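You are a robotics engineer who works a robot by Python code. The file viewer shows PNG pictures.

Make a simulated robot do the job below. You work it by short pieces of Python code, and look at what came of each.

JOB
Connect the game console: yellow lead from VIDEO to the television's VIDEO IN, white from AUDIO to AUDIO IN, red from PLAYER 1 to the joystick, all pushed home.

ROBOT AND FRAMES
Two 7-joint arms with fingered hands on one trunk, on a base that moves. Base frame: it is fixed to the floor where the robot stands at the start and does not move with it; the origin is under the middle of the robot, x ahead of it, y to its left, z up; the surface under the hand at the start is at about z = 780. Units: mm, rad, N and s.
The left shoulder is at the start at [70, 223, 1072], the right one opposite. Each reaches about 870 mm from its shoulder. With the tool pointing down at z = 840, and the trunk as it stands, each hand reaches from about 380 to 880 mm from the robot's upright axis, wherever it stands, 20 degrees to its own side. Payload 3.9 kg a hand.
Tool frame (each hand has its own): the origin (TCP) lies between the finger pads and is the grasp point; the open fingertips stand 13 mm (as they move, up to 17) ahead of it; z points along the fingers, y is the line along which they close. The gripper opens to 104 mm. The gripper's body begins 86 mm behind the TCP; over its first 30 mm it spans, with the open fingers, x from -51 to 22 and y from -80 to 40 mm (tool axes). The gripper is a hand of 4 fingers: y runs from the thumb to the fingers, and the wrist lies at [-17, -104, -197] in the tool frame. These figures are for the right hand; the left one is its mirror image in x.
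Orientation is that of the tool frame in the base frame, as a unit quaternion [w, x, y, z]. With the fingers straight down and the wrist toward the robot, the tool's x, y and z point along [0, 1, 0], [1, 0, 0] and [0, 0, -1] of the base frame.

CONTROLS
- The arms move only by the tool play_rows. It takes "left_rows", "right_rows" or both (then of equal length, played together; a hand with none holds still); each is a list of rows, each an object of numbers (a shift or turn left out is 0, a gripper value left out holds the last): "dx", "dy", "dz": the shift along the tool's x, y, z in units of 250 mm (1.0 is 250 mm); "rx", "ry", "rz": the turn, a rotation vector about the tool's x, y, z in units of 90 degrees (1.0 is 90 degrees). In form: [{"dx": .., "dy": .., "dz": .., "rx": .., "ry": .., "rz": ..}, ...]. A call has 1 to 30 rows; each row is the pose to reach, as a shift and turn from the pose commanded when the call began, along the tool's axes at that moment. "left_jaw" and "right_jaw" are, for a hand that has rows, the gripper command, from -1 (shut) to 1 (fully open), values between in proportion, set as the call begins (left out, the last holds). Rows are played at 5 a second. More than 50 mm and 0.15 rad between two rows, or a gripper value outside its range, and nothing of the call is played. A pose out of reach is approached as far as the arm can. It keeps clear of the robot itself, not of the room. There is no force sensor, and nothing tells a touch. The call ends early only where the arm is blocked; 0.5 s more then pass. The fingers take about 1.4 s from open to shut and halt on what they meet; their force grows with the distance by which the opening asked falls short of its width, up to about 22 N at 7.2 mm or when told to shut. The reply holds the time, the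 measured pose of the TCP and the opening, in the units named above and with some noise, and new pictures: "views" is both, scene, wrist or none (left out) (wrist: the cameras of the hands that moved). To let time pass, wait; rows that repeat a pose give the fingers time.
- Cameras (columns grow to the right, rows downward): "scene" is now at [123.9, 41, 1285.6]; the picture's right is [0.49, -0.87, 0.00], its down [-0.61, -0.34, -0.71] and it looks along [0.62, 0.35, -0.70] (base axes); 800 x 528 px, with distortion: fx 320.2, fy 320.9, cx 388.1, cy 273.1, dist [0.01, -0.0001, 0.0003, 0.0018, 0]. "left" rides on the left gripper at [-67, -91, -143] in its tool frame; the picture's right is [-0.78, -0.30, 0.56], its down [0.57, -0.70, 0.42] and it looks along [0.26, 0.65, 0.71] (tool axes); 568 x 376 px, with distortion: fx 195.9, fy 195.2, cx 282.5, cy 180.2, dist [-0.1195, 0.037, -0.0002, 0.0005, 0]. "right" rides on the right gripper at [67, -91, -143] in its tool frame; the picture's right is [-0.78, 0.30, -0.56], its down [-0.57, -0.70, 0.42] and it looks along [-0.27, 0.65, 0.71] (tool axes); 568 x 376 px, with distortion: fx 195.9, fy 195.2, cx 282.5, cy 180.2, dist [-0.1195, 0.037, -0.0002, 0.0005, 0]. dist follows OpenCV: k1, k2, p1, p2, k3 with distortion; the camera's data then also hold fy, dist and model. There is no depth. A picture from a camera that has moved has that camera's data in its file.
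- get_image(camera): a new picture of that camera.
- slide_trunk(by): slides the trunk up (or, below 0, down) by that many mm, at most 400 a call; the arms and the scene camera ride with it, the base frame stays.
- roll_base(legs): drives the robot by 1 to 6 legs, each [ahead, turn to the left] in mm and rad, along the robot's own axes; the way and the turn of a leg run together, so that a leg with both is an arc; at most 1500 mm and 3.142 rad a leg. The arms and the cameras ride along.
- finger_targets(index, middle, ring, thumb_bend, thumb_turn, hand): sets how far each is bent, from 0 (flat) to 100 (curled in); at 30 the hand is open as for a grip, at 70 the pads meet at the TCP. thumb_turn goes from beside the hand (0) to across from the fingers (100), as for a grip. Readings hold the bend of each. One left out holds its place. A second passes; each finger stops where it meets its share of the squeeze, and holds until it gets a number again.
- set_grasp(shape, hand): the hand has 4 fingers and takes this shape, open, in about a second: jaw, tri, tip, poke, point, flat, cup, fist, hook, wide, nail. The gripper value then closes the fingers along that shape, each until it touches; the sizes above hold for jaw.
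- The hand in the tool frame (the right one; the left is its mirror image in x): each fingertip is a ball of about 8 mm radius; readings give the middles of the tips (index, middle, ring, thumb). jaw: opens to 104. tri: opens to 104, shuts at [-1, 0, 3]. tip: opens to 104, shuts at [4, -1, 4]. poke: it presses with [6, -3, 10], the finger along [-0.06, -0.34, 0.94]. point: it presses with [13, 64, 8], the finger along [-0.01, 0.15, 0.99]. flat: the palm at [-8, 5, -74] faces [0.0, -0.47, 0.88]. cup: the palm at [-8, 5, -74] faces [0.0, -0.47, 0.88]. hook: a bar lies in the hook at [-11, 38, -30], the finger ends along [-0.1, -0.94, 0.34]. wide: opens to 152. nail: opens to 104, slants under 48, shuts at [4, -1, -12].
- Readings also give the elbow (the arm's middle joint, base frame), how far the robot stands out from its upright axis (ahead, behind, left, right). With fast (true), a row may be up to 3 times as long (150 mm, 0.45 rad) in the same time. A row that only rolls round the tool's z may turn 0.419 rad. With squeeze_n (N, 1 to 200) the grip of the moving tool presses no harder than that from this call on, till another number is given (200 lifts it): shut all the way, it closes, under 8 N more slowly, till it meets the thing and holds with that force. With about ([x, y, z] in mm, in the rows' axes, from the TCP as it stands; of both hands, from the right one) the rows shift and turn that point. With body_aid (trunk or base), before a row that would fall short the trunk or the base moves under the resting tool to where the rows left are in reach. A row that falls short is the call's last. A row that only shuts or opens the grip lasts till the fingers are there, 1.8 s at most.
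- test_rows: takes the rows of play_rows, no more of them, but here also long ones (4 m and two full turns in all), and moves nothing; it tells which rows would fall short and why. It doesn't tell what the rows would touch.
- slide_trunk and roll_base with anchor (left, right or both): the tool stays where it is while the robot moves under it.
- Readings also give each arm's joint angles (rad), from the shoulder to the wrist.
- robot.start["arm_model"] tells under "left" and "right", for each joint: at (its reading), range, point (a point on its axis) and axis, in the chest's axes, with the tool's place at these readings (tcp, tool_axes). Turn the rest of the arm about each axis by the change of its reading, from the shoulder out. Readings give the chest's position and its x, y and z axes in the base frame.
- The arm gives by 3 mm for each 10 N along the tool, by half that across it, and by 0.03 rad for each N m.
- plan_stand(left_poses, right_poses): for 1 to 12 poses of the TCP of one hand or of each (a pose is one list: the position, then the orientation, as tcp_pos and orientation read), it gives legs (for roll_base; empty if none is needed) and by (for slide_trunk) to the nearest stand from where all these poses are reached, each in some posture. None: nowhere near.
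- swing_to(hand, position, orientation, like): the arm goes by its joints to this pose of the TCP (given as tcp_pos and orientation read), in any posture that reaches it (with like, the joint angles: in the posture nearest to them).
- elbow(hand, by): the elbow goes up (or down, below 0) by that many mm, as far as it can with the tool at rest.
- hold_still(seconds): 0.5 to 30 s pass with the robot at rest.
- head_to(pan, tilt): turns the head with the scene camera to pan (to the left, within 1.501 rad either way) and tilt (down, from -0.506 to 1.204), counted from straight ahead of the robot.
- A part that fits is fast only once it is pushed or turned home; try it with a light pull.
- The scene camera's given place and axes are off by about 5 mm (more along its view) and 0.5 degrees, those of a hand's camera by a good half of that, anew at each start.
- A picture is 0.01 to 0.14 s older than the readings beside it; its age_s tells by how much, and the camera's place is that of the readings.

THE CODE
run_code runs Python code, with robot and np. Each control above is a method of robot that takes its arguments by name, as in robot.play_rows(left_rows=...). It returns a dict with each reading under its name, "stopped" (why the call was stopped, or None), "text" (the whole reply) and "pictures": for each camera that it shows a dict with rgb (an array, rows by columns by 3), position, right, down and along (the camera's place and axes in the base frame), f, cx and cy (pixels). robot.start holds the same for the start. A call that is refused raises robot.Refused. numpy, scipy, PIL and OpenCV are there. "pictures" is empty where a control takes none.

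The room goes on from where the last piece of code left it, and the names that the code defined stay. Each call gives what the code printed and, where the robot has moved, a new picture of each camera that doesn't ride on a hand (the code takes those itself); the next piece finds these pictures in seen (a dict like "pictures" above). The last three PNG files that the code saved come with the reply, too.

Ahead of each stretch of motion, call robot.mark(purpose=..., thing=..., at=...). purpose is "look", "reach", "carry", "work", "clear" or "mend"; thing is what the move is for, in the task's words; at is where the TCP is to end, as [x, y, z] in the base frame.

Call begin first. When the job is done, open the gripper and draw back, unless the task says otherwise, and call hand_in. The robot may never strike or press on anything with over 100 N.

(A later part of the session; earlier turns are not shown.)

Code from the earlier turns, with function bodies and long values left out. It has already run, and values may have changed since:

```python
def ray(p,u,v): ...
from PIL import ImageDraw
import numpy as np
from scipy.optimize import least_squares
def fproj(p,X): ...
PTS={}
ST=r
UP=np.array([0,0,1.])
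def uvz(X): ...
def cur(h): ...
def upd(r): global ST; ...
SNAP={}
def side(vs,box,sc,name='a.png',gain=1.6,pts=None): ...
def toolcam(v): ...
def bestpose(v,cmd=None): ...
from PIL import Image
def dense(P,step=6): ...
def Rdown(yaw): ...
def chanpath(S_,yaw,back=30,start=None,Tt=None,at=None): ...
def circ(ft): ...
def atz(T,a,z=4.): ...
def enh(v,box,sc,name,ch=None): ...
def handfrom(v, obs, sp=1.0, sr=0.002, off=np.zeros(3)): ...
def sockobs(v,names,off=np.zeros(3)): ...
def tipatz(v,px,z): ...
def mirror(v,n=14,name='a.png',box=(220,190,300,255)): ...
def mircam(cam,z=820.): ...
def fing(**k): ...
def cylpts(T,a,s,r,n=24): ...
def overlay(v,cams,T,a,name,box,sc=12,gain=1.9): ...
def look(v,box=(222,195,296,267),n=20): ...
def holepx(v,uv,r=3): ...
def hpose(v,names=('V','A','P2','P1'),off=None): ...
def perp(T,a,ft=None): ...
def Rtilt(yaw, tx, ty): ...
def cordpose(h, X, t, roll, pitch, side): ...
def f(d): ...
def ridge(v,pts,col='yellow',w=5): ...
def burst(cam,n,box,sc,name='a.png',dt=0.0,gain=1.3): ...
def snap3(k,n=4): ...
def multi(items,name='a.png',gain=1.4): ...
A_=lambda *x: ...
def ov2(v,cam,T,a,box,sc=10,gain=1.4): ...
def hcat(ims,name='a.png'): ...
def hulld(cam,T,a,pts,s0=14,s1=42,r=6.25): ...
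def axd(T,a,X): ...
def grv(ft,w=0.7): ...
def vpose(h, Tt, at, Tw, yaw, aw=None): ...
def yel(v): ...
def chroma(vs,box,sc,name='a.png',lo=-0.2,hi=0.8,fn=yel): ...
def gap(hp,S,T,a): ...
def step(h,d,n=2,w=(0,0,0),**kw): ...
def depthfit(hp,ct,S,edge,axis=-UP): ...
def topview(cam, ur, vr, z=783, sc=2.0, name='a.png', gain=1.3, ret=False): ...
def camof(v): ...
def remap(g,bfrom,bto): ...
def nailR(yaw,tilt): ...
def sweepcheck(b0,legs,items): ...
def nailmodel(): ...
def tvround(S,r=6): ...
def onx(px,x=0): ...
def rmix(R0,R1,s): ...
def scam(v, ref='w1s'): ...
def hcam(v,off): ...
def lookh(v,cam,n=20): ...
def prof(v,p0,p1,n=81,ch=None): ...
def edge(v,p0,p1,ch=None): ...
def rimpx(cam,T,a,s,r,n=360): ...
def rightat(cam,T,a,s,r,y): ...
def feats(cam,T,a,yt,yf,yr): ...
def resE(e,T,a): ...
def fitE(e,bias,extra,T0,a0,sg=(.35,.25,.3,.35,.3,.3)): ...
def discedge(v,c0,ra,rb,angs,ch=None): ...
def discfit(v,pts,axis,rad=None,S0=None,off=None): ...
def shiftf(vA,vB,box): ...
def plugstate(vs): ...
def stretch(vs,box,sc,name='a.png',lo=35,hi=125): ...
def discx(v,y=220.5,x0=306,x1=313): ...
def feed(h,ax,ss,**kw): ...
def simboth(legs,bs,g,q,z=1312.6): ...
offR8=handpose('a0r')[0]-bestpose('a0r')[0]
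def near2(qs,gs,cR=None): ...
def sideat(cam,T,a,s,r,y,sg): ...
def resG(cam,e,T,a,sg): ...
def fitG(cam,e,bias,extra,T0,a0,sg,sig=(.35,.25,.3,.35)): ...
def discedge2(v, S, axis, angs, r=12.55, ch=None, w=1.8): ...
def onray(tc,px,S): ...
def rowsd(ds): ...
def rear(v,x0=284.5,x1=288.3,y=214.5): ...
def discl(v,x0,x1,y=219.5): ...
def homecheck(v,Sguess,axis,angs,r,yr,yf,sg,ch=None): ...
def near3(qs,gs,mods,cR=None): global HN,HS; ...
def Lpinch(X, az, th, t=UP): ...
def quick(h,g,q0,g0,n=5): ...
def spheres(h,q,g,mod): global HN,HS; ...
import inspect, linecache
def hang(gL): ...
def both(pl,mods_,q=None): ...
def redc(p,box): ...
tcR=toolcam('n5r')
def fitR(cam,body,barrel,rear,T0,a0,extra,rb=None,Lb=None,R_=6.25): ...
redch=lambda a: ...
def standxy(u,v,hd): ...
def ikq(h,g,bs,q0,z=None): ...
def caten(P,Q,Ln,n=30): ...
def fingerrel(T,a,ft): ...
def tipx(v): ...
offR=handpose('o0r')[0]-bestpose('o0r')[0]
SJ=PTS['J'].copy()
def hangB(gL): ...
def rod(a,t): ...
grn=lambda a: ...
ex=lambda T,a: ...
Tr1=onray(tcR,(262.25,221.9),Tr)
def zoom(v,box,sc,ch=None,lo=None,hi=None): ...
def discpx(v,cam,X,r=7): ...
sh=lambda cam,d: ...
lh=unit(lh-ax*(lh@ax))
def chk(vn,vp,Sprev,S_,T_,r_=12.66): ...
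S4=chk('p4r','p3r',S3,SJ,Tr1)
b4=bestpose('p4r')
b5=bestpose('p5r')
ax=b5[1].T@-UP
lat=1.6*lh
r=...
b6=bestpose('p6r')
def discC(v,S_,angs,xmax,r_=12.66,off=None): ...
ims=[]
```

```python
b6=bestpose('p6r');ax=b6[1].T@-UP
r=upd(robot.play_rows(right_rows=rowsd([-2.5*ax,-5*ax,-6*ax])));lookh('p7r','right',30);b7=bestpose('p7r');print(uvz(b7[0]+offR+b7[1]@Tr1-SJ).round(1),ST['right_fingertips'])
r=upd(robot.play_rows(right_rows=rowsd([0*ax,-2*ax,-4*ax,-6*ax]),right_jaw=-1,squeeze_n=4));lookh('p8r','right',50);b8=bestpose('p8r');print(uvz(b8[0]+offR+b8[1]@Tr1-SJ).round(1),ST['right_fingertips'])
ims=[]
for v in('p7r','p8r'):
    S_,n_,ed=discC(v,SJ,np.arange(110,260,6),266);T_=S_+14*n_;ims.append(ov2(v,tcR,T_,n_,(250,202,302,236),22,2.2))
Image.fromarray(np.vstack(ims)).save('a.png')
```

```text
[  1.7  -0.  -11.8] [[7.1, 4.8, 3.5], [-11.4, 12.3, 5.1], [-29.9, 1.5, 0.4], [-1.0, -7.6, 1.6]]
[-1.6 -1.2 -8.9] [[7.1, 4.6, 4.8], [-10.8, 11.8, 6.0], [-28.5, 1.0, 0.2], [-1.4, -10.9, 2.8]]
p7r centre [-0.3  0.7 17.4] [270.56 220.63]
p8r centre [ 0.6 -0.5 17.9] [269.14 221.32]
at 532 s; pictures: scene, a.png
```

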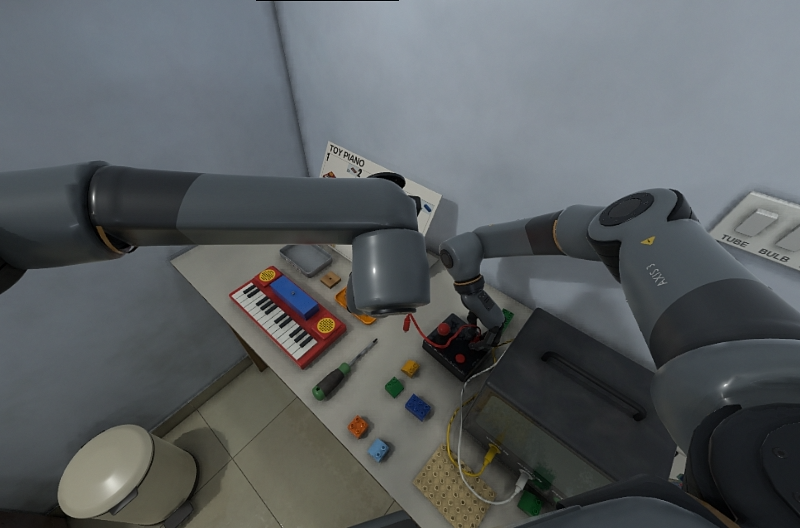

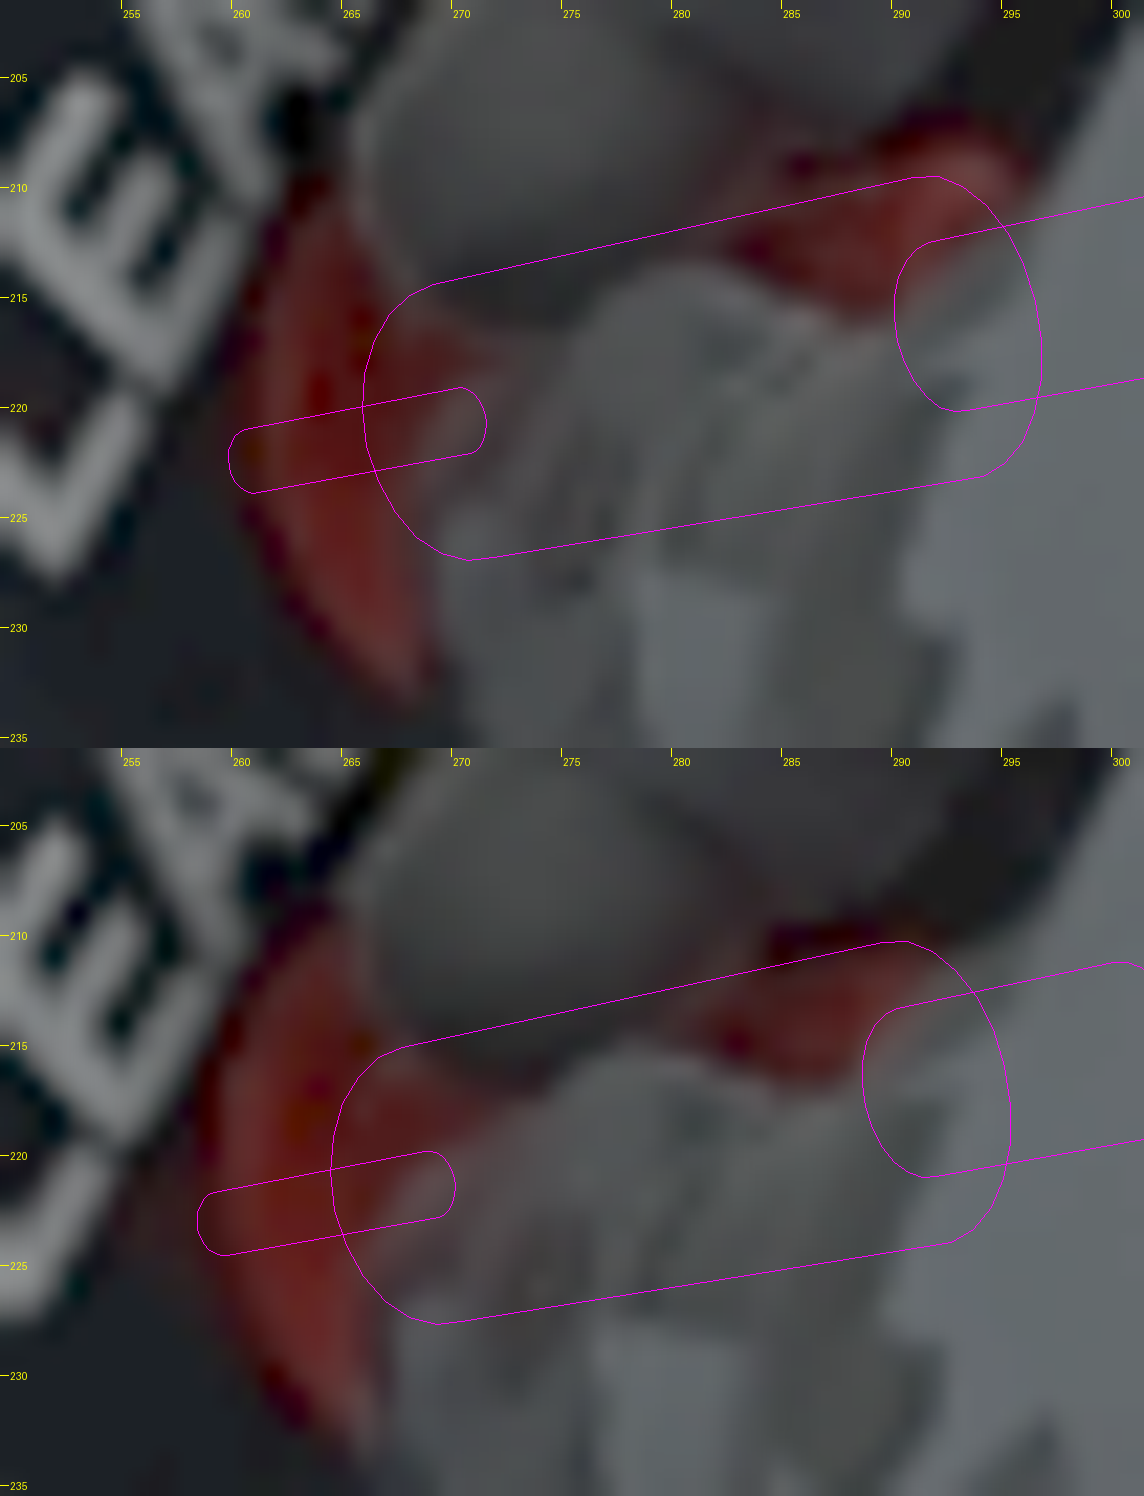

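```python
robot.mark(purpose='clear',thing="red plug in the joystick",at=[float(x) for x in (cur('right')[0]+60*UP).round()])
r=upd(robot.play_rows(right_rows=[{}],right_jaw=-0.5,squeeze_n=13));print(r['stopped'],ST['right_fingertips'])
lookh('p9r','right',80);S_,n_,ed=discC('p9r',SJ,np.arange(70,295,6),270);T_=S_+14*n_
Image.fromarray(np.vstack([ov2('p9r',tcR,T_,n_,(250,202,302,238),22,1.8),np.array(Image.fromarray((255*(SNAP['p9r']['f'][202:238,250:302]/255)**(1/1.8)).astype(np.uint8)).resize((52*22,36*22),Image.BICUBIC))])).save('a.png')
```

```text
None [[9.0, 21.2, 4.1], [-10.5, 22.4, 4.1], [-30.3, 21.4, -0.1], [0.0, -21.8, 3.0]]
p9r centre [-2.   4.9 28.1] [267.82 220.91]
at 533 s; pictures: scene, a.png
```

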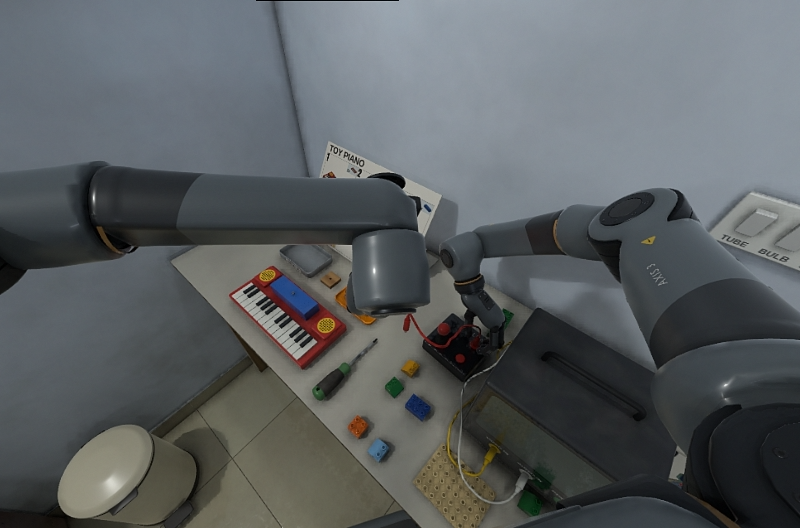

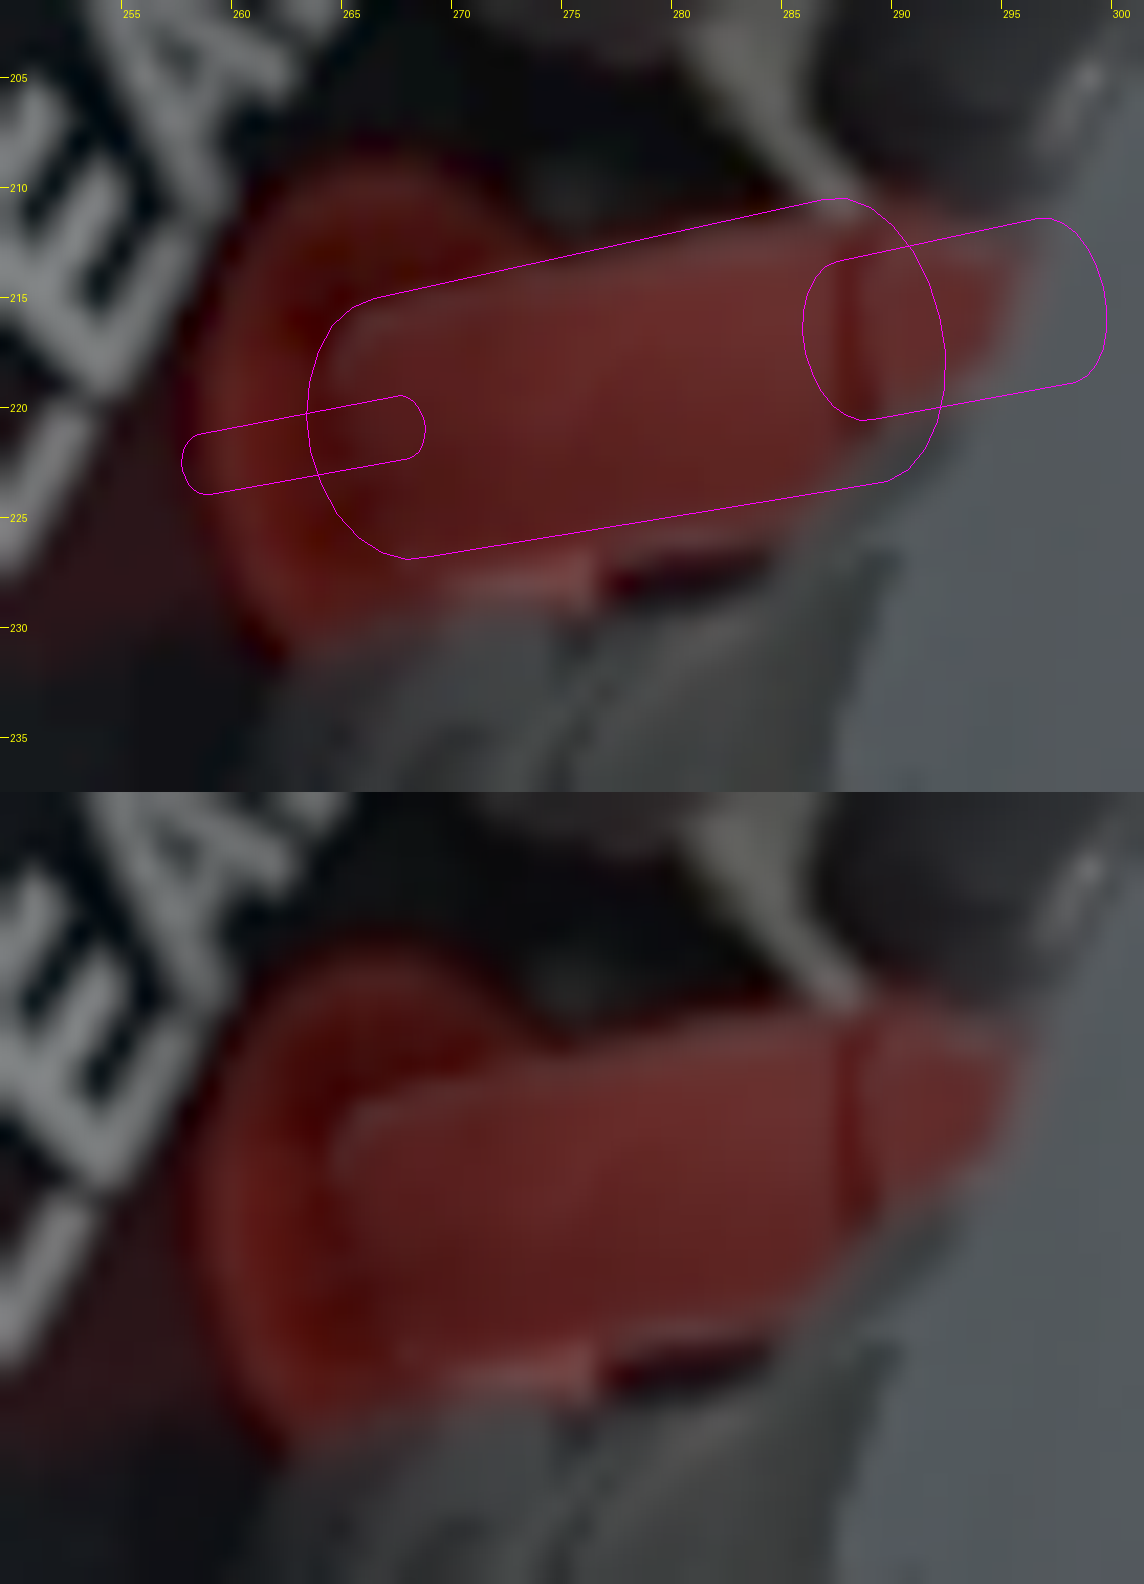

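```python
v='p9r';b=bestpose(v);print(uvz(b[0]+offR+b[1]@Tr1-SJ).round(1))
def discD(v,S_,pts,r_=12.66,dd=0.7):
    b=bestpose(v);n=b[1].T@-UP;Sg=b[1].T@(S_-b[0]-offR);tc=toolcam(v);o=tc['position'];rays=np.array([ray(tc,*q) for q in pts])
    def f(x):
        X=o+rays*(((x[:3]-o)@n)/(rays@n))[:,None];return np.r_[(np.linalg.norm(X-x[:3],axis=1)-x[3])/0.15,(np.linalg.norm(x[:3]-o)-np.linalg.norm(Sg-o)-dd)/0.01,(x[3]-r_)/0.15]
    s=least_squares(f,np.r_[Sg,r_]);print(v,'centre',s.x[:3].round(2),fproj(tc,s.x[:3]).round(2),'r',s.x[3].round(2),'res',s.fun[:-2].round(1));return s.x[:3],n
Sg=onray(tcR,(267.8,221),b[1].T@(SJ-b[0]-offR));ed=discedge2(v,Sg,-UP,np.arange(60,240,10),12.66,redch,2.0);ed2=discedge2(v,Sg,-UP,np.arange(240,320,10),12.66,redch,2.0);ed=np.vstack([ed,ed2]);ed=ed[(ed[:,1]<229)&((ed[:,0]<272.5))&((ed[:,0]<262)|(ed[:,1]<213))]
S_,n_=discD(v,SJ,ed);T_=S_+14*n_
print('flush model front',sideat(tcR,T_,n_,14,6.25,218,-1).round(2),'rear near rim',sideat(tcR,T_,n_,42,6.25,217,-1).round(2))
for y in(217,218,219,220): print(y,edge(v,(262.5,y),(266.5,y),grn)[0].round(2),edge(v,(285,y),(288.3,y),grn)[0].round(2),edge(v,(288,y),(291,y),grn)[0].round(2))
print(prof(v,(283,217),(293,217),ch=grn)[1][::5].round(1))
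im=Image.fromarray(ov2(v,tcR,T_,n_,(252,204,300,236),26,1.8));d_=ImageDraw.Draw(im)
for p in ed: X,Y=(p-[252,204]+.5)*26;d_.ellipse([X-3,Y-3,X+3,Y+3],outline=(0,255,255))
im.save('a.png');hcat([zoom(v,(256,206,300,234),28,grn,0,35)],'b.png')
print('free plug: front rim to rear edge',edge('n5r',(260,216.3),(265,216.3),redch),edge('n5r',(286.5,216.5),(290.6,216.5)))
```

```text
[-0.4 -3.  -7.6]
p9r centre [ 1.04 -0.47 19.08] [268.19 221.38] r 12.48 res [-0.2 -1.   0.  -0.4 -0.1  0.5  0.7  0.7  0.5 -0.4 -0.8 -0.3 -0.  -0.  -0.2 -0.2]
flush model front 264.02 rear near rim 285.55
217 265.09 287.38 288.75
218 264.5 287.42 289.05
219 264.52 287.45 289.4
220 265.26 287.59 289.52
[11.8 12.  12.1 12.  12.1 12.5 12.   7.8  3.6  6.  10.  11.6 11.6 11.2 11.  10.8 11. ]
free plug: front rim to rear edge [262.77 216.3 ] [289.64 216.5 ]
at 533 s; pictures: a.png, b.png
```

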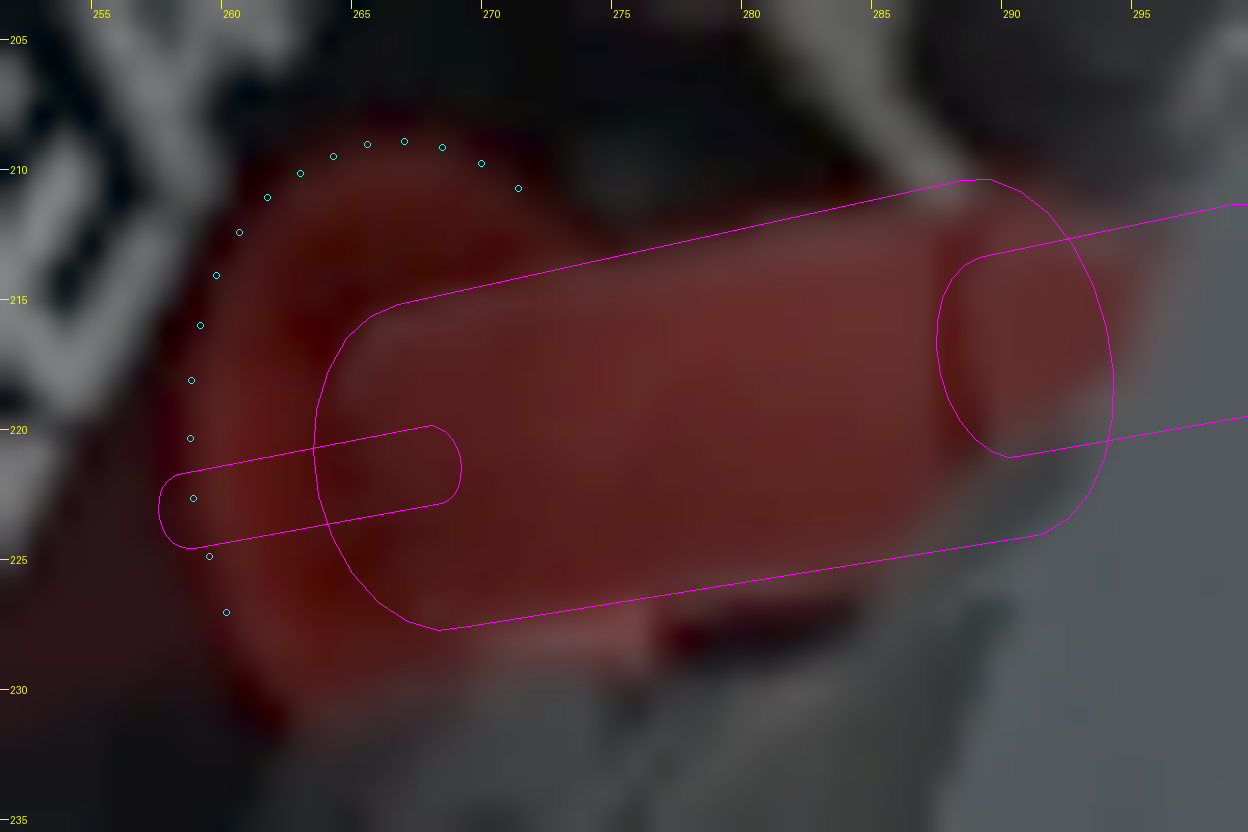

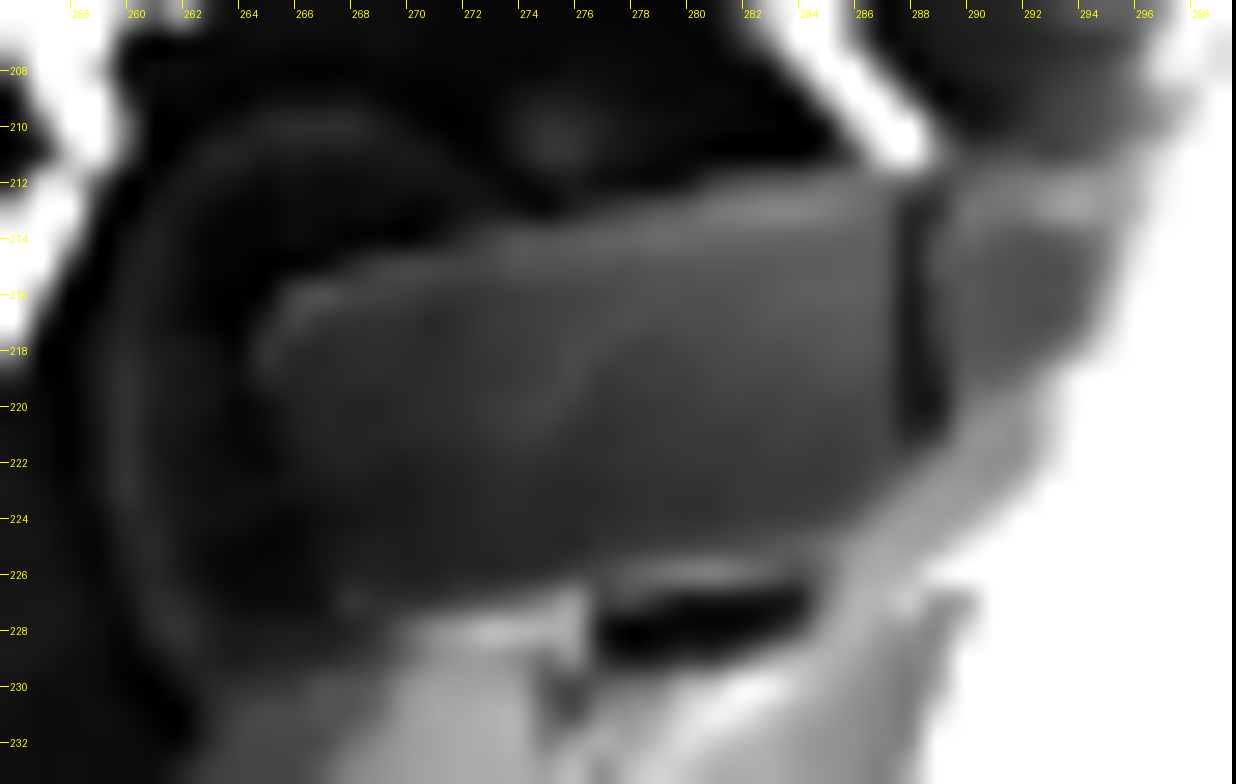

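```python
print([k for k in SNAP if k[0]=='c'])
multi([('n0l',(470,50,568,140),11,None)],'a.png',1.5)
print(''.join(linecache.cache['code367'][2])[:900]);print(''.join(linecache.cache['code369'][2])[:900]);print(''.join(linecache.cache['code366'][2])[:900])
hcat([zoom('n5r',(252,204,302,230),28,lambda a:a[...,0],20,90)],'b.png')
```

```text
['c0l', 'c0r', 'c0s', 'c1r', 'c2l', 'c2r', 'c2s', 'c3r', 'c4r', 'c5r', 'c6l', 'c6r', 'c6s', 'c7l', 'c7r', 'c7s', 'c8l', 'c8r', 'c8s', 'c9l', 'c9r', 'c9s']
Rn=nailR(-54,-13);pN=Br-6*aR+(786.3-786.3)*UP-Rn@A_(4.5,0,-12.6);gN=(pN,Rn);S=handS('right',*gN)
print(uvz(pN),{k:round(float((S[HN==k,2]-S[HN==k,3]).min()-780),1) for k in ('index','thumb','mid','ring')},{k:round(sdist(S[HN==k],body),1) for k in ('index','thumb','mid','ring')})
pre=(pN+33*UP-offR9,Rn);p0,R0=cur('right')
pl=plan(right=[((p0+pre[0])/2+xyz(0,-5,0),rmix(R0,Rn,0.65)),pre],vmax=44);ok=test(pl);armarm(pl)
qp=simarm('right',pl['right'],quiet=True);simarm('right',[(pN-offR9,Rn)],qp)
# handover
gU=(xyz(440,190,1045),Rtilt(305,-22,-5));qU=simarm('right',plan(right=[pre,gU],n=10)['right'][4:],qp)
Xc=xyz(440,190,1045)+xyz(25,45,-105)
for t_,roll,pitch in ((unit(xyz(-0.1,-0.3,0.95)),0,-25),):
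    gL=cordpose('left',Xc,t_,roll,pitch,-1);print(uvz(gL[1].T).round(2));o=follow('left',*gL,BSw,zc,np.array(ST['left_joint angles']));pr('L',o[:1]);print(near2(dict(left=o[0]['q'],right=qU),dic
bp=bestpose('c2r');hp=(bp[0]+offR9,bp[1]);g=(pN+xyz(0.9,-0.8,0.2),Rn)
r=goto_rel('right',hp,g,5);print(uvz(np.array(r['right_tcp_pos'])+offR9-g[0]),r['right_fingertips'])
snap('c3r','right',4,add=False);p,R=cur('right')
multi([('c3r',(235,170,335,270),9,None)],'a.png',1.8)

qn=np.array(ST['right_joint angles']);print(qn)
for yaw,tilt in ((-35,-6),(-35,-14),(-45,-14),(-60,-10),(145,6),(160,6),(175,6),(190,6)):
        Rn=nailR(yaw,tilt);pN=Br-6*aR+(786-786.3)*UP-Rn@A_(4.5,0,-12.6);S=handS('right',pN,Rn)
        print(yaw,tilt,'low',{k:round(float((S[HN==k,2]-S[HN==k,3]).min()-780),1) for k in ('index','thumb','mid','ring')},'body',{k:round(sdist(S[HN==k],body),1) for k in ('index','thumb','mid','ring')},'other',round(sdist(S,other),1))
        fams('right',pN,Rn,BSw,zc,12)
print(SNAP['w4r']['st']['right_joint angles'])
at 533 s; pictures: a.png, b.png
```

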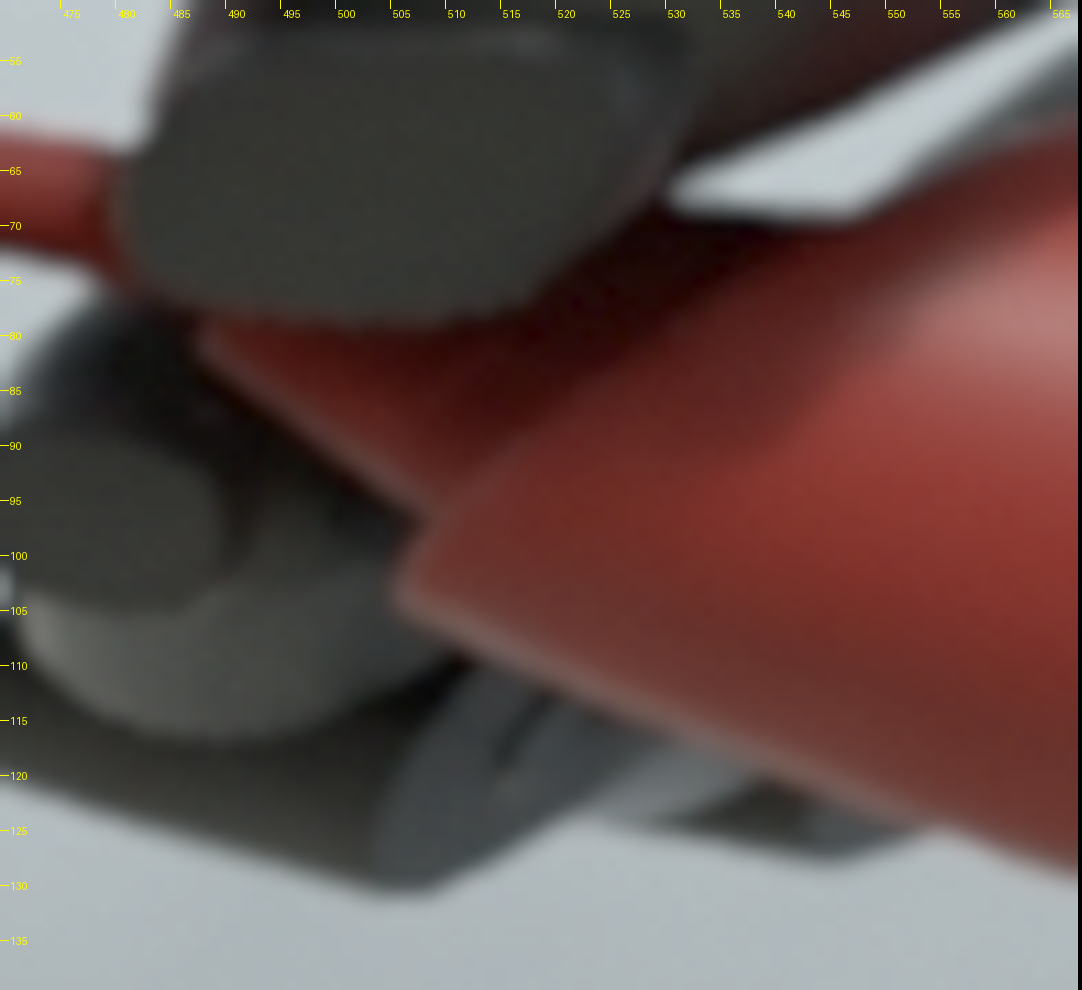

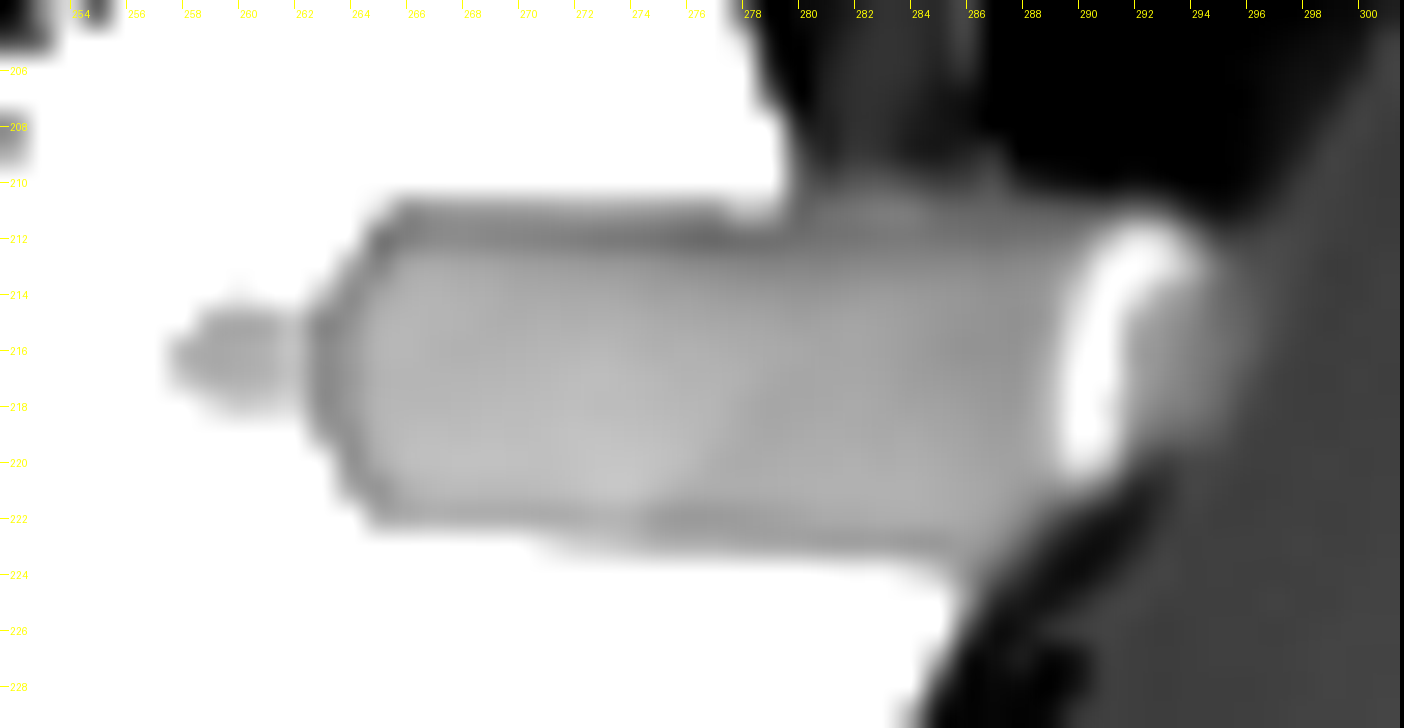

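```python
lum=lambda a:a@A_(0.299,0.587,0.114)
lookh('p9r','right',120);v='p9r';box=(256,206,300,234);sc=30
def zo(v,box,sc,lo,hi,T_=None,n_=None,cam=None,ch=None):
    im=Image.fromarray(zoom(v,box,sc,ch or lum,lo,hi));d_=ImageDraw.Draw(im)
    if T_ is not None:
        for s,r_ in((14,6.25),(42,6.25),(14,12.5)):
            P=(rimpx(cam or tcR,T_,n_,s,r_,60)-box[:2]+.5)*sc
            for p in P: d_.ellipse([p[0]-1,p[1]-1,p[0]+1,p[1]+1],fill=(255,0,255))
    return np.array(im)
Image.fromarray(np.vstack([zo(v,box,sc,2,32),zo(v,box,sc,2,32,T_,n_)])).save('a.png')
np.set_printoptions(linewidth=250);print(lum(SNAP[v]['f'])[213:225,282:294].round(1));print(lum(SNAP[v]['f'])[214:228,260:271].round(1))
```

```text
[[25.5 27.  27.  26.4 24.5 22.4 15.3 16.7 24.7 25.1 25.  27.6]
 [24.8 24.9 24.7 24.5 24.  22.6 14.7 20.  23.5 22.7 21.7 22. ]
 [23.8 23.9 24.2 24.2 24.2 22.8 15.2 21.1 22.1 21.5 21.1 20.9]
 [23.3 23.8 24.4 24.5 24.5 22.5 14.1 18.6 22.3 21.9 21.6 21.1]
 [22.6 23.4 23.7 23.5 23.9 21.5 13.6 18.5 22.  21.7 21.3 20.6]
 [21.9 22.1 22.4 22.9 23.1 21.1 13.3 16.4 21.4 21.6 21.3 22.6]
 [21.  21.  21.2 21.7 21.7 19.4 12.6 13.9 21.2 22.  22.9 29. ]
 [19.7 20.  20.3 20.4 19.8 18.7 12.  11.2 20.9 23.3 24.2 29.3]
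 [18.6 19.3 19.4 18.8 19.  18.6 13.1 13.3 21.8 22.2 21.2 27.2]
 [18.1 18.6 18.5 18.3 18.5 18.5 17.6 20.2 21.3 19.6 20.6 28.8]
 [17.7 17.7 17.9 18.1 18.3 19.8 22.2 22.3 21.1 20.9 26.4 34.9]
 [17.8 18.2 18.4 18.6 20.  23.2 23.6 21.6 22.2 27.7 34.9 37.8]]
[[ 6.1 10.2  9.1  7.4  6.8  6.6  7.3  7.1  6.8  7.9  7.9]
 [ 8.6 10.9  9.3  7.4  6.4  5.7  6.6  8.5 12.2 15.6 17.2]
 [10.1 11.4  9.4  7.1  6.1  7.1 15.1 18.  17.4 17.7 17.4]
 [11.7 11.9 10.   7.9  6.9 11.1 16.5 15.7 15.9 16.1 15.8]
 [13.9 13.7 12.4 10.4  8.6 14.1 14.1 14.4 15.6 15.9 15.7]
 [16.1 14.7 13.  11.1 10.  12.9 13.4 14.3 15.2 15.6 15.6]
 [16.4 15.  13.3 11.6  9.   9.8 12.6 13.9 14.2 14.5 15.3]
 [16.4 14.7 13.  10.7  8.8  9.4 11.8 13.4 13.8 14.1 14.5]
 [16.4 14.7 12.7 10.8  9.3  8.5 10.8 12.4 13.2 13.2 13. ]
 [16.  15.  13.  11.2 10.3  9.6 10.2 11.1 11.8 12.  12. ]
 [13.7 14.8 13.1 11.5 10.3  8.7  8.3  9.8 10.9 11.8 12.2]
 [11.9 15.  13.1 10.9  9.4  8.1  8.4 10.  11.8 12.5 12.6]
 [10.3 14.  13.3 11.1  9.3  9.1  8.9 10.5 12.7 13.4 13.4]
 [ 8.2 14.3 15.1 12.9 10.7 10.1  9.8 10.9 15.3 15.3 16. ]]
at 533 s; pictures: a.png
```

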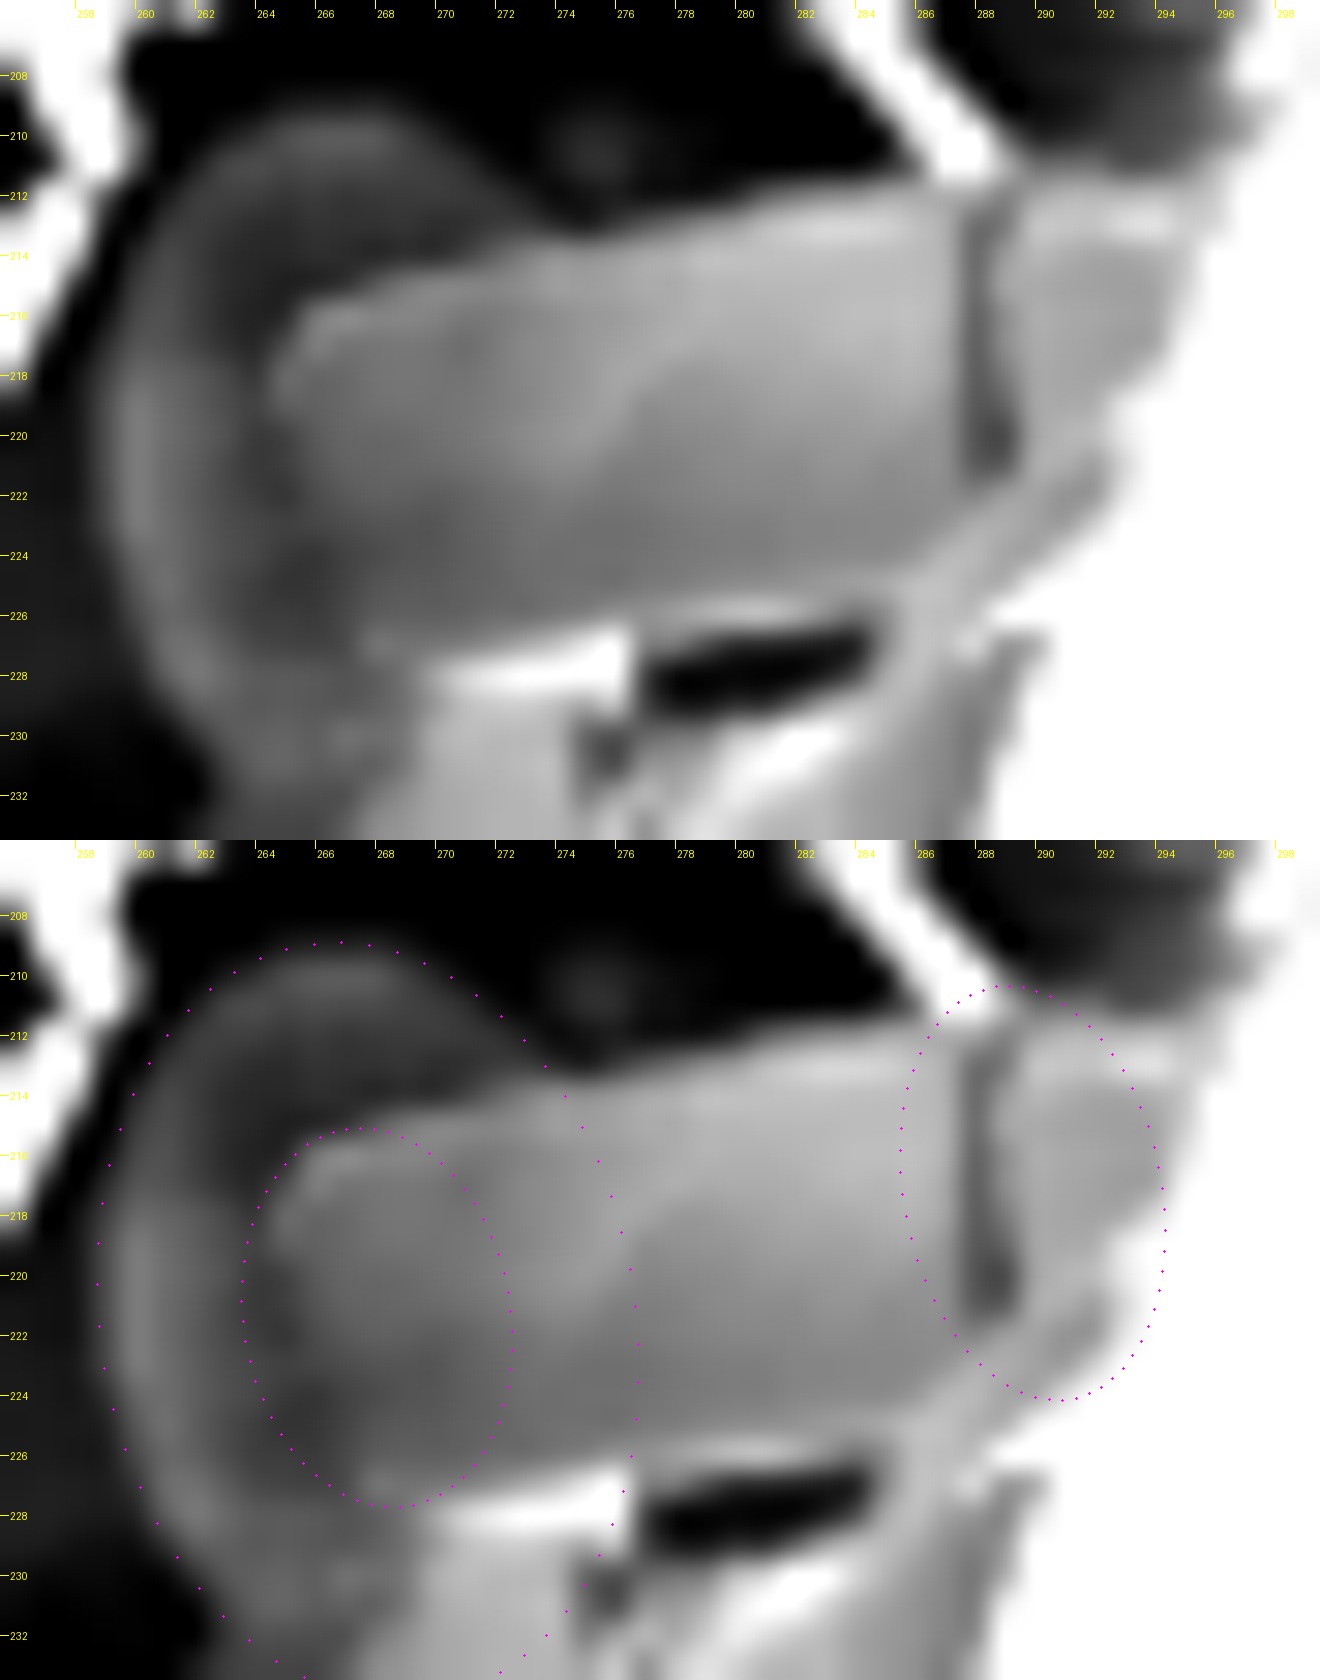

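```python
ims=[]
for v,g0 in(('b7',(265.5,219)),('b4',(267.2,218.6))):
    b=bestpose(v);Sg=onray(tcR,g0,b[1].T@(PTS['A']-b[0]-offR8));Sw,nw,ed=homecheck(v,Sg,-UP,np.arange(115,246,10),12.55,213,216,-1)
    ims.append(zo(v,(252,202,300,234),22,None,None,Sw+14*nw,nw))
Image.fromarray(np.vstack(ims)).save('a.png')
# free red plug: body length from brightness edges
print(lum(SNAP['n5r']['f'])[214:220,286:294].round(0));print(lum(SNAP['n5r']['f'])[210:224,256:268].round(0))
```

```text
b7 centre [ 6.5 -1.7 16.4] [264.7 218.9] rms 0.17 model rear 287.6 front 261.22
b4 centre [ 4.7 -1.1 15.3] [266.9 219. ] rms 0.15 model rear 290.04 front 263.54
[[30. 29. 28. 28. 37. 50. 44. 34.]
 [29. 28. 27. 27. 40. 49. 30. 27.]
 [28. 28. 27. 29. 43. 47. 26. 26.]
 [29. 28. 27. 31. 46. 48. 28. 27.]
 [29. 28. 28. 32. 48. 42. 28. 28.]
 [30. 28. 28. 33. 50. 47. 29. 29.]]
[[130. 133. 135. 137. 139. 140. 142. 145. 142. 116.  97.  97.]
 [129. 134. 136. 137. 138. 141. 145. 146. 117.  67.  43.  42.]
 [128. 135. 137. 136. 138. 143. 148. 140.  75.  34.  29.  30.]
 [129. 136. 137. 129. 129. 136. 140. 109.  50.  29.  33.  34.]
 [130. 135. 124.  99.  87.  89.  89.  61.  35.  33.  34.  35.]
 [131. 122.  94.  73.  68.  67.  67.  40.  32.  35.  35.  35.]
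 [132. 110.  73.  68.  67.  67.  64.  39.  32.  35.  35.  34.]
 [132. 113.  77.  69.  68.  67.  63.  38.  31.  34.  34.  34.]
 [131. 126. 104.  82.  75.  75.  69.  39.  32.  34.  34.  34.]
 [130. 133. 128. 115. 106. 104.  97.  49.  31.  34.  35.  35.]
 [129. 131. 133. 134. 133. 134. 132.  72.  35.  33.  35.  35.]
 [129. 130. 132. 134. 133. 132. 132.  95.  48.  32.  34.  35.]
 [129. 131. 132. 134. 132. 129. 130. 118.  76.  47.  41.  40.]
 [129. 131. 133. 133. 129. 126. 126. 124. 113.  93.  80.  76.]]
at 533 s; pictures: a.png
```

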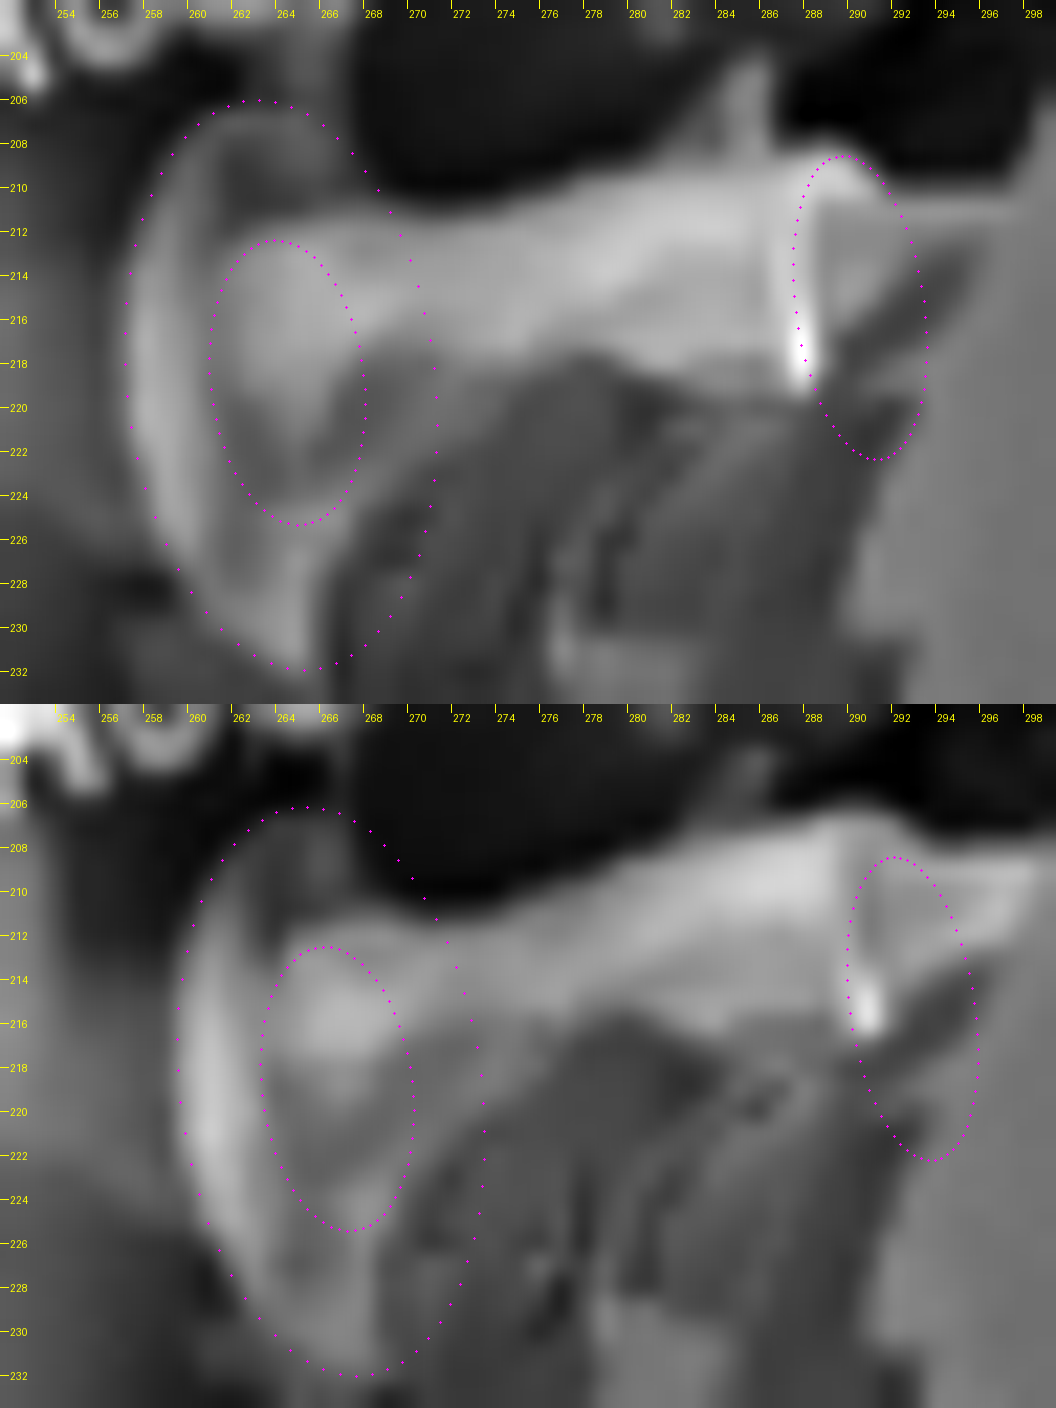

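```python
b9=bestpose('p9r');ax=b9[1].T@-UP;lat=A_(-2.4,-0.3,0);lat-=ax*(lat@ax);d=lat-2.5*ax
robot.mark(purpose='work',thing="red lead into the joystick",at=[float(x) for x in (b9[0]+b9[1]@lat).round()])
r=upd(robot.play_rows(right_rows=rowsd([d,d,d,d]),right_jaw=-1,squeeze_n=6));print(r['stopped'],ST['right_fingertips'],ST['right_width'])
lookh('q0r','right',50);b=bestpose('q0r');print('moved',b9[1].T@(b[0]+b[1]@Tr1-b9[0])-Tr1,'asked',d)
def discL(v,S_,angs,keep,r_=12.55):
    b=bestpose(v);Sg=b[1].T@(S_-b[0]-offR)
    for it in range(2):
        ed=discedge2(v,Sg,-UP,angs,r_,redch,2.2);ed=ed[keep(ed)];Sg,n=discD(v,S_,ed,r_)
    return Sg,n
S_,n_=discL('q0r',SJ,np.arange(110,256,12),lambda e:e[:,0]<266)
Image.fromarray(zo('q0r',(250,204,300,236),26,2,45,S_+14*n_,n_)).save('a.png');fingerrel(S_+14*n_,n_,np.array(ST['right_fingertips']))
```

```text
None [[6.8, 8.4, 4.0], [-10.7, 11.4, 3.8], [-30.7, 4.6, 0.4], [-0.1, -11.9, 3.3]] 3.6
moved [-3.02 -1.42 -1.63] asked [-2.89 -0.27 -1.81]
q0r centre [ 3.53 -0.43 21.29] [265.09 220.64] r 12.45 res [ 0.4 -0.8 -0.6  0.2 -0.1 -0.1  0.4  0.4  0.9 -0.1 -0.5 -0.4 -0.3]
q0r centre [ 3.11 -0.23 21.02] [265.63 220.62] r 12.73 res [ 1.4  0.8 -0.6 -0.3 -0.8 -0.6 -0.2 -0.3  1.1  0.5  0.2  0.6 -0.4]
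index s 29.6 n -8.0 m 8.4 d 11.6
mid s 34.4 n 8.8 m 11.3 d 14.4
ring s 42.8 n 27.2 m 4.4 d 27.6
thumb s 31.8 n -1.5 m -11.9 d 12.0
at 535 s; pictures: scene, a.png
```

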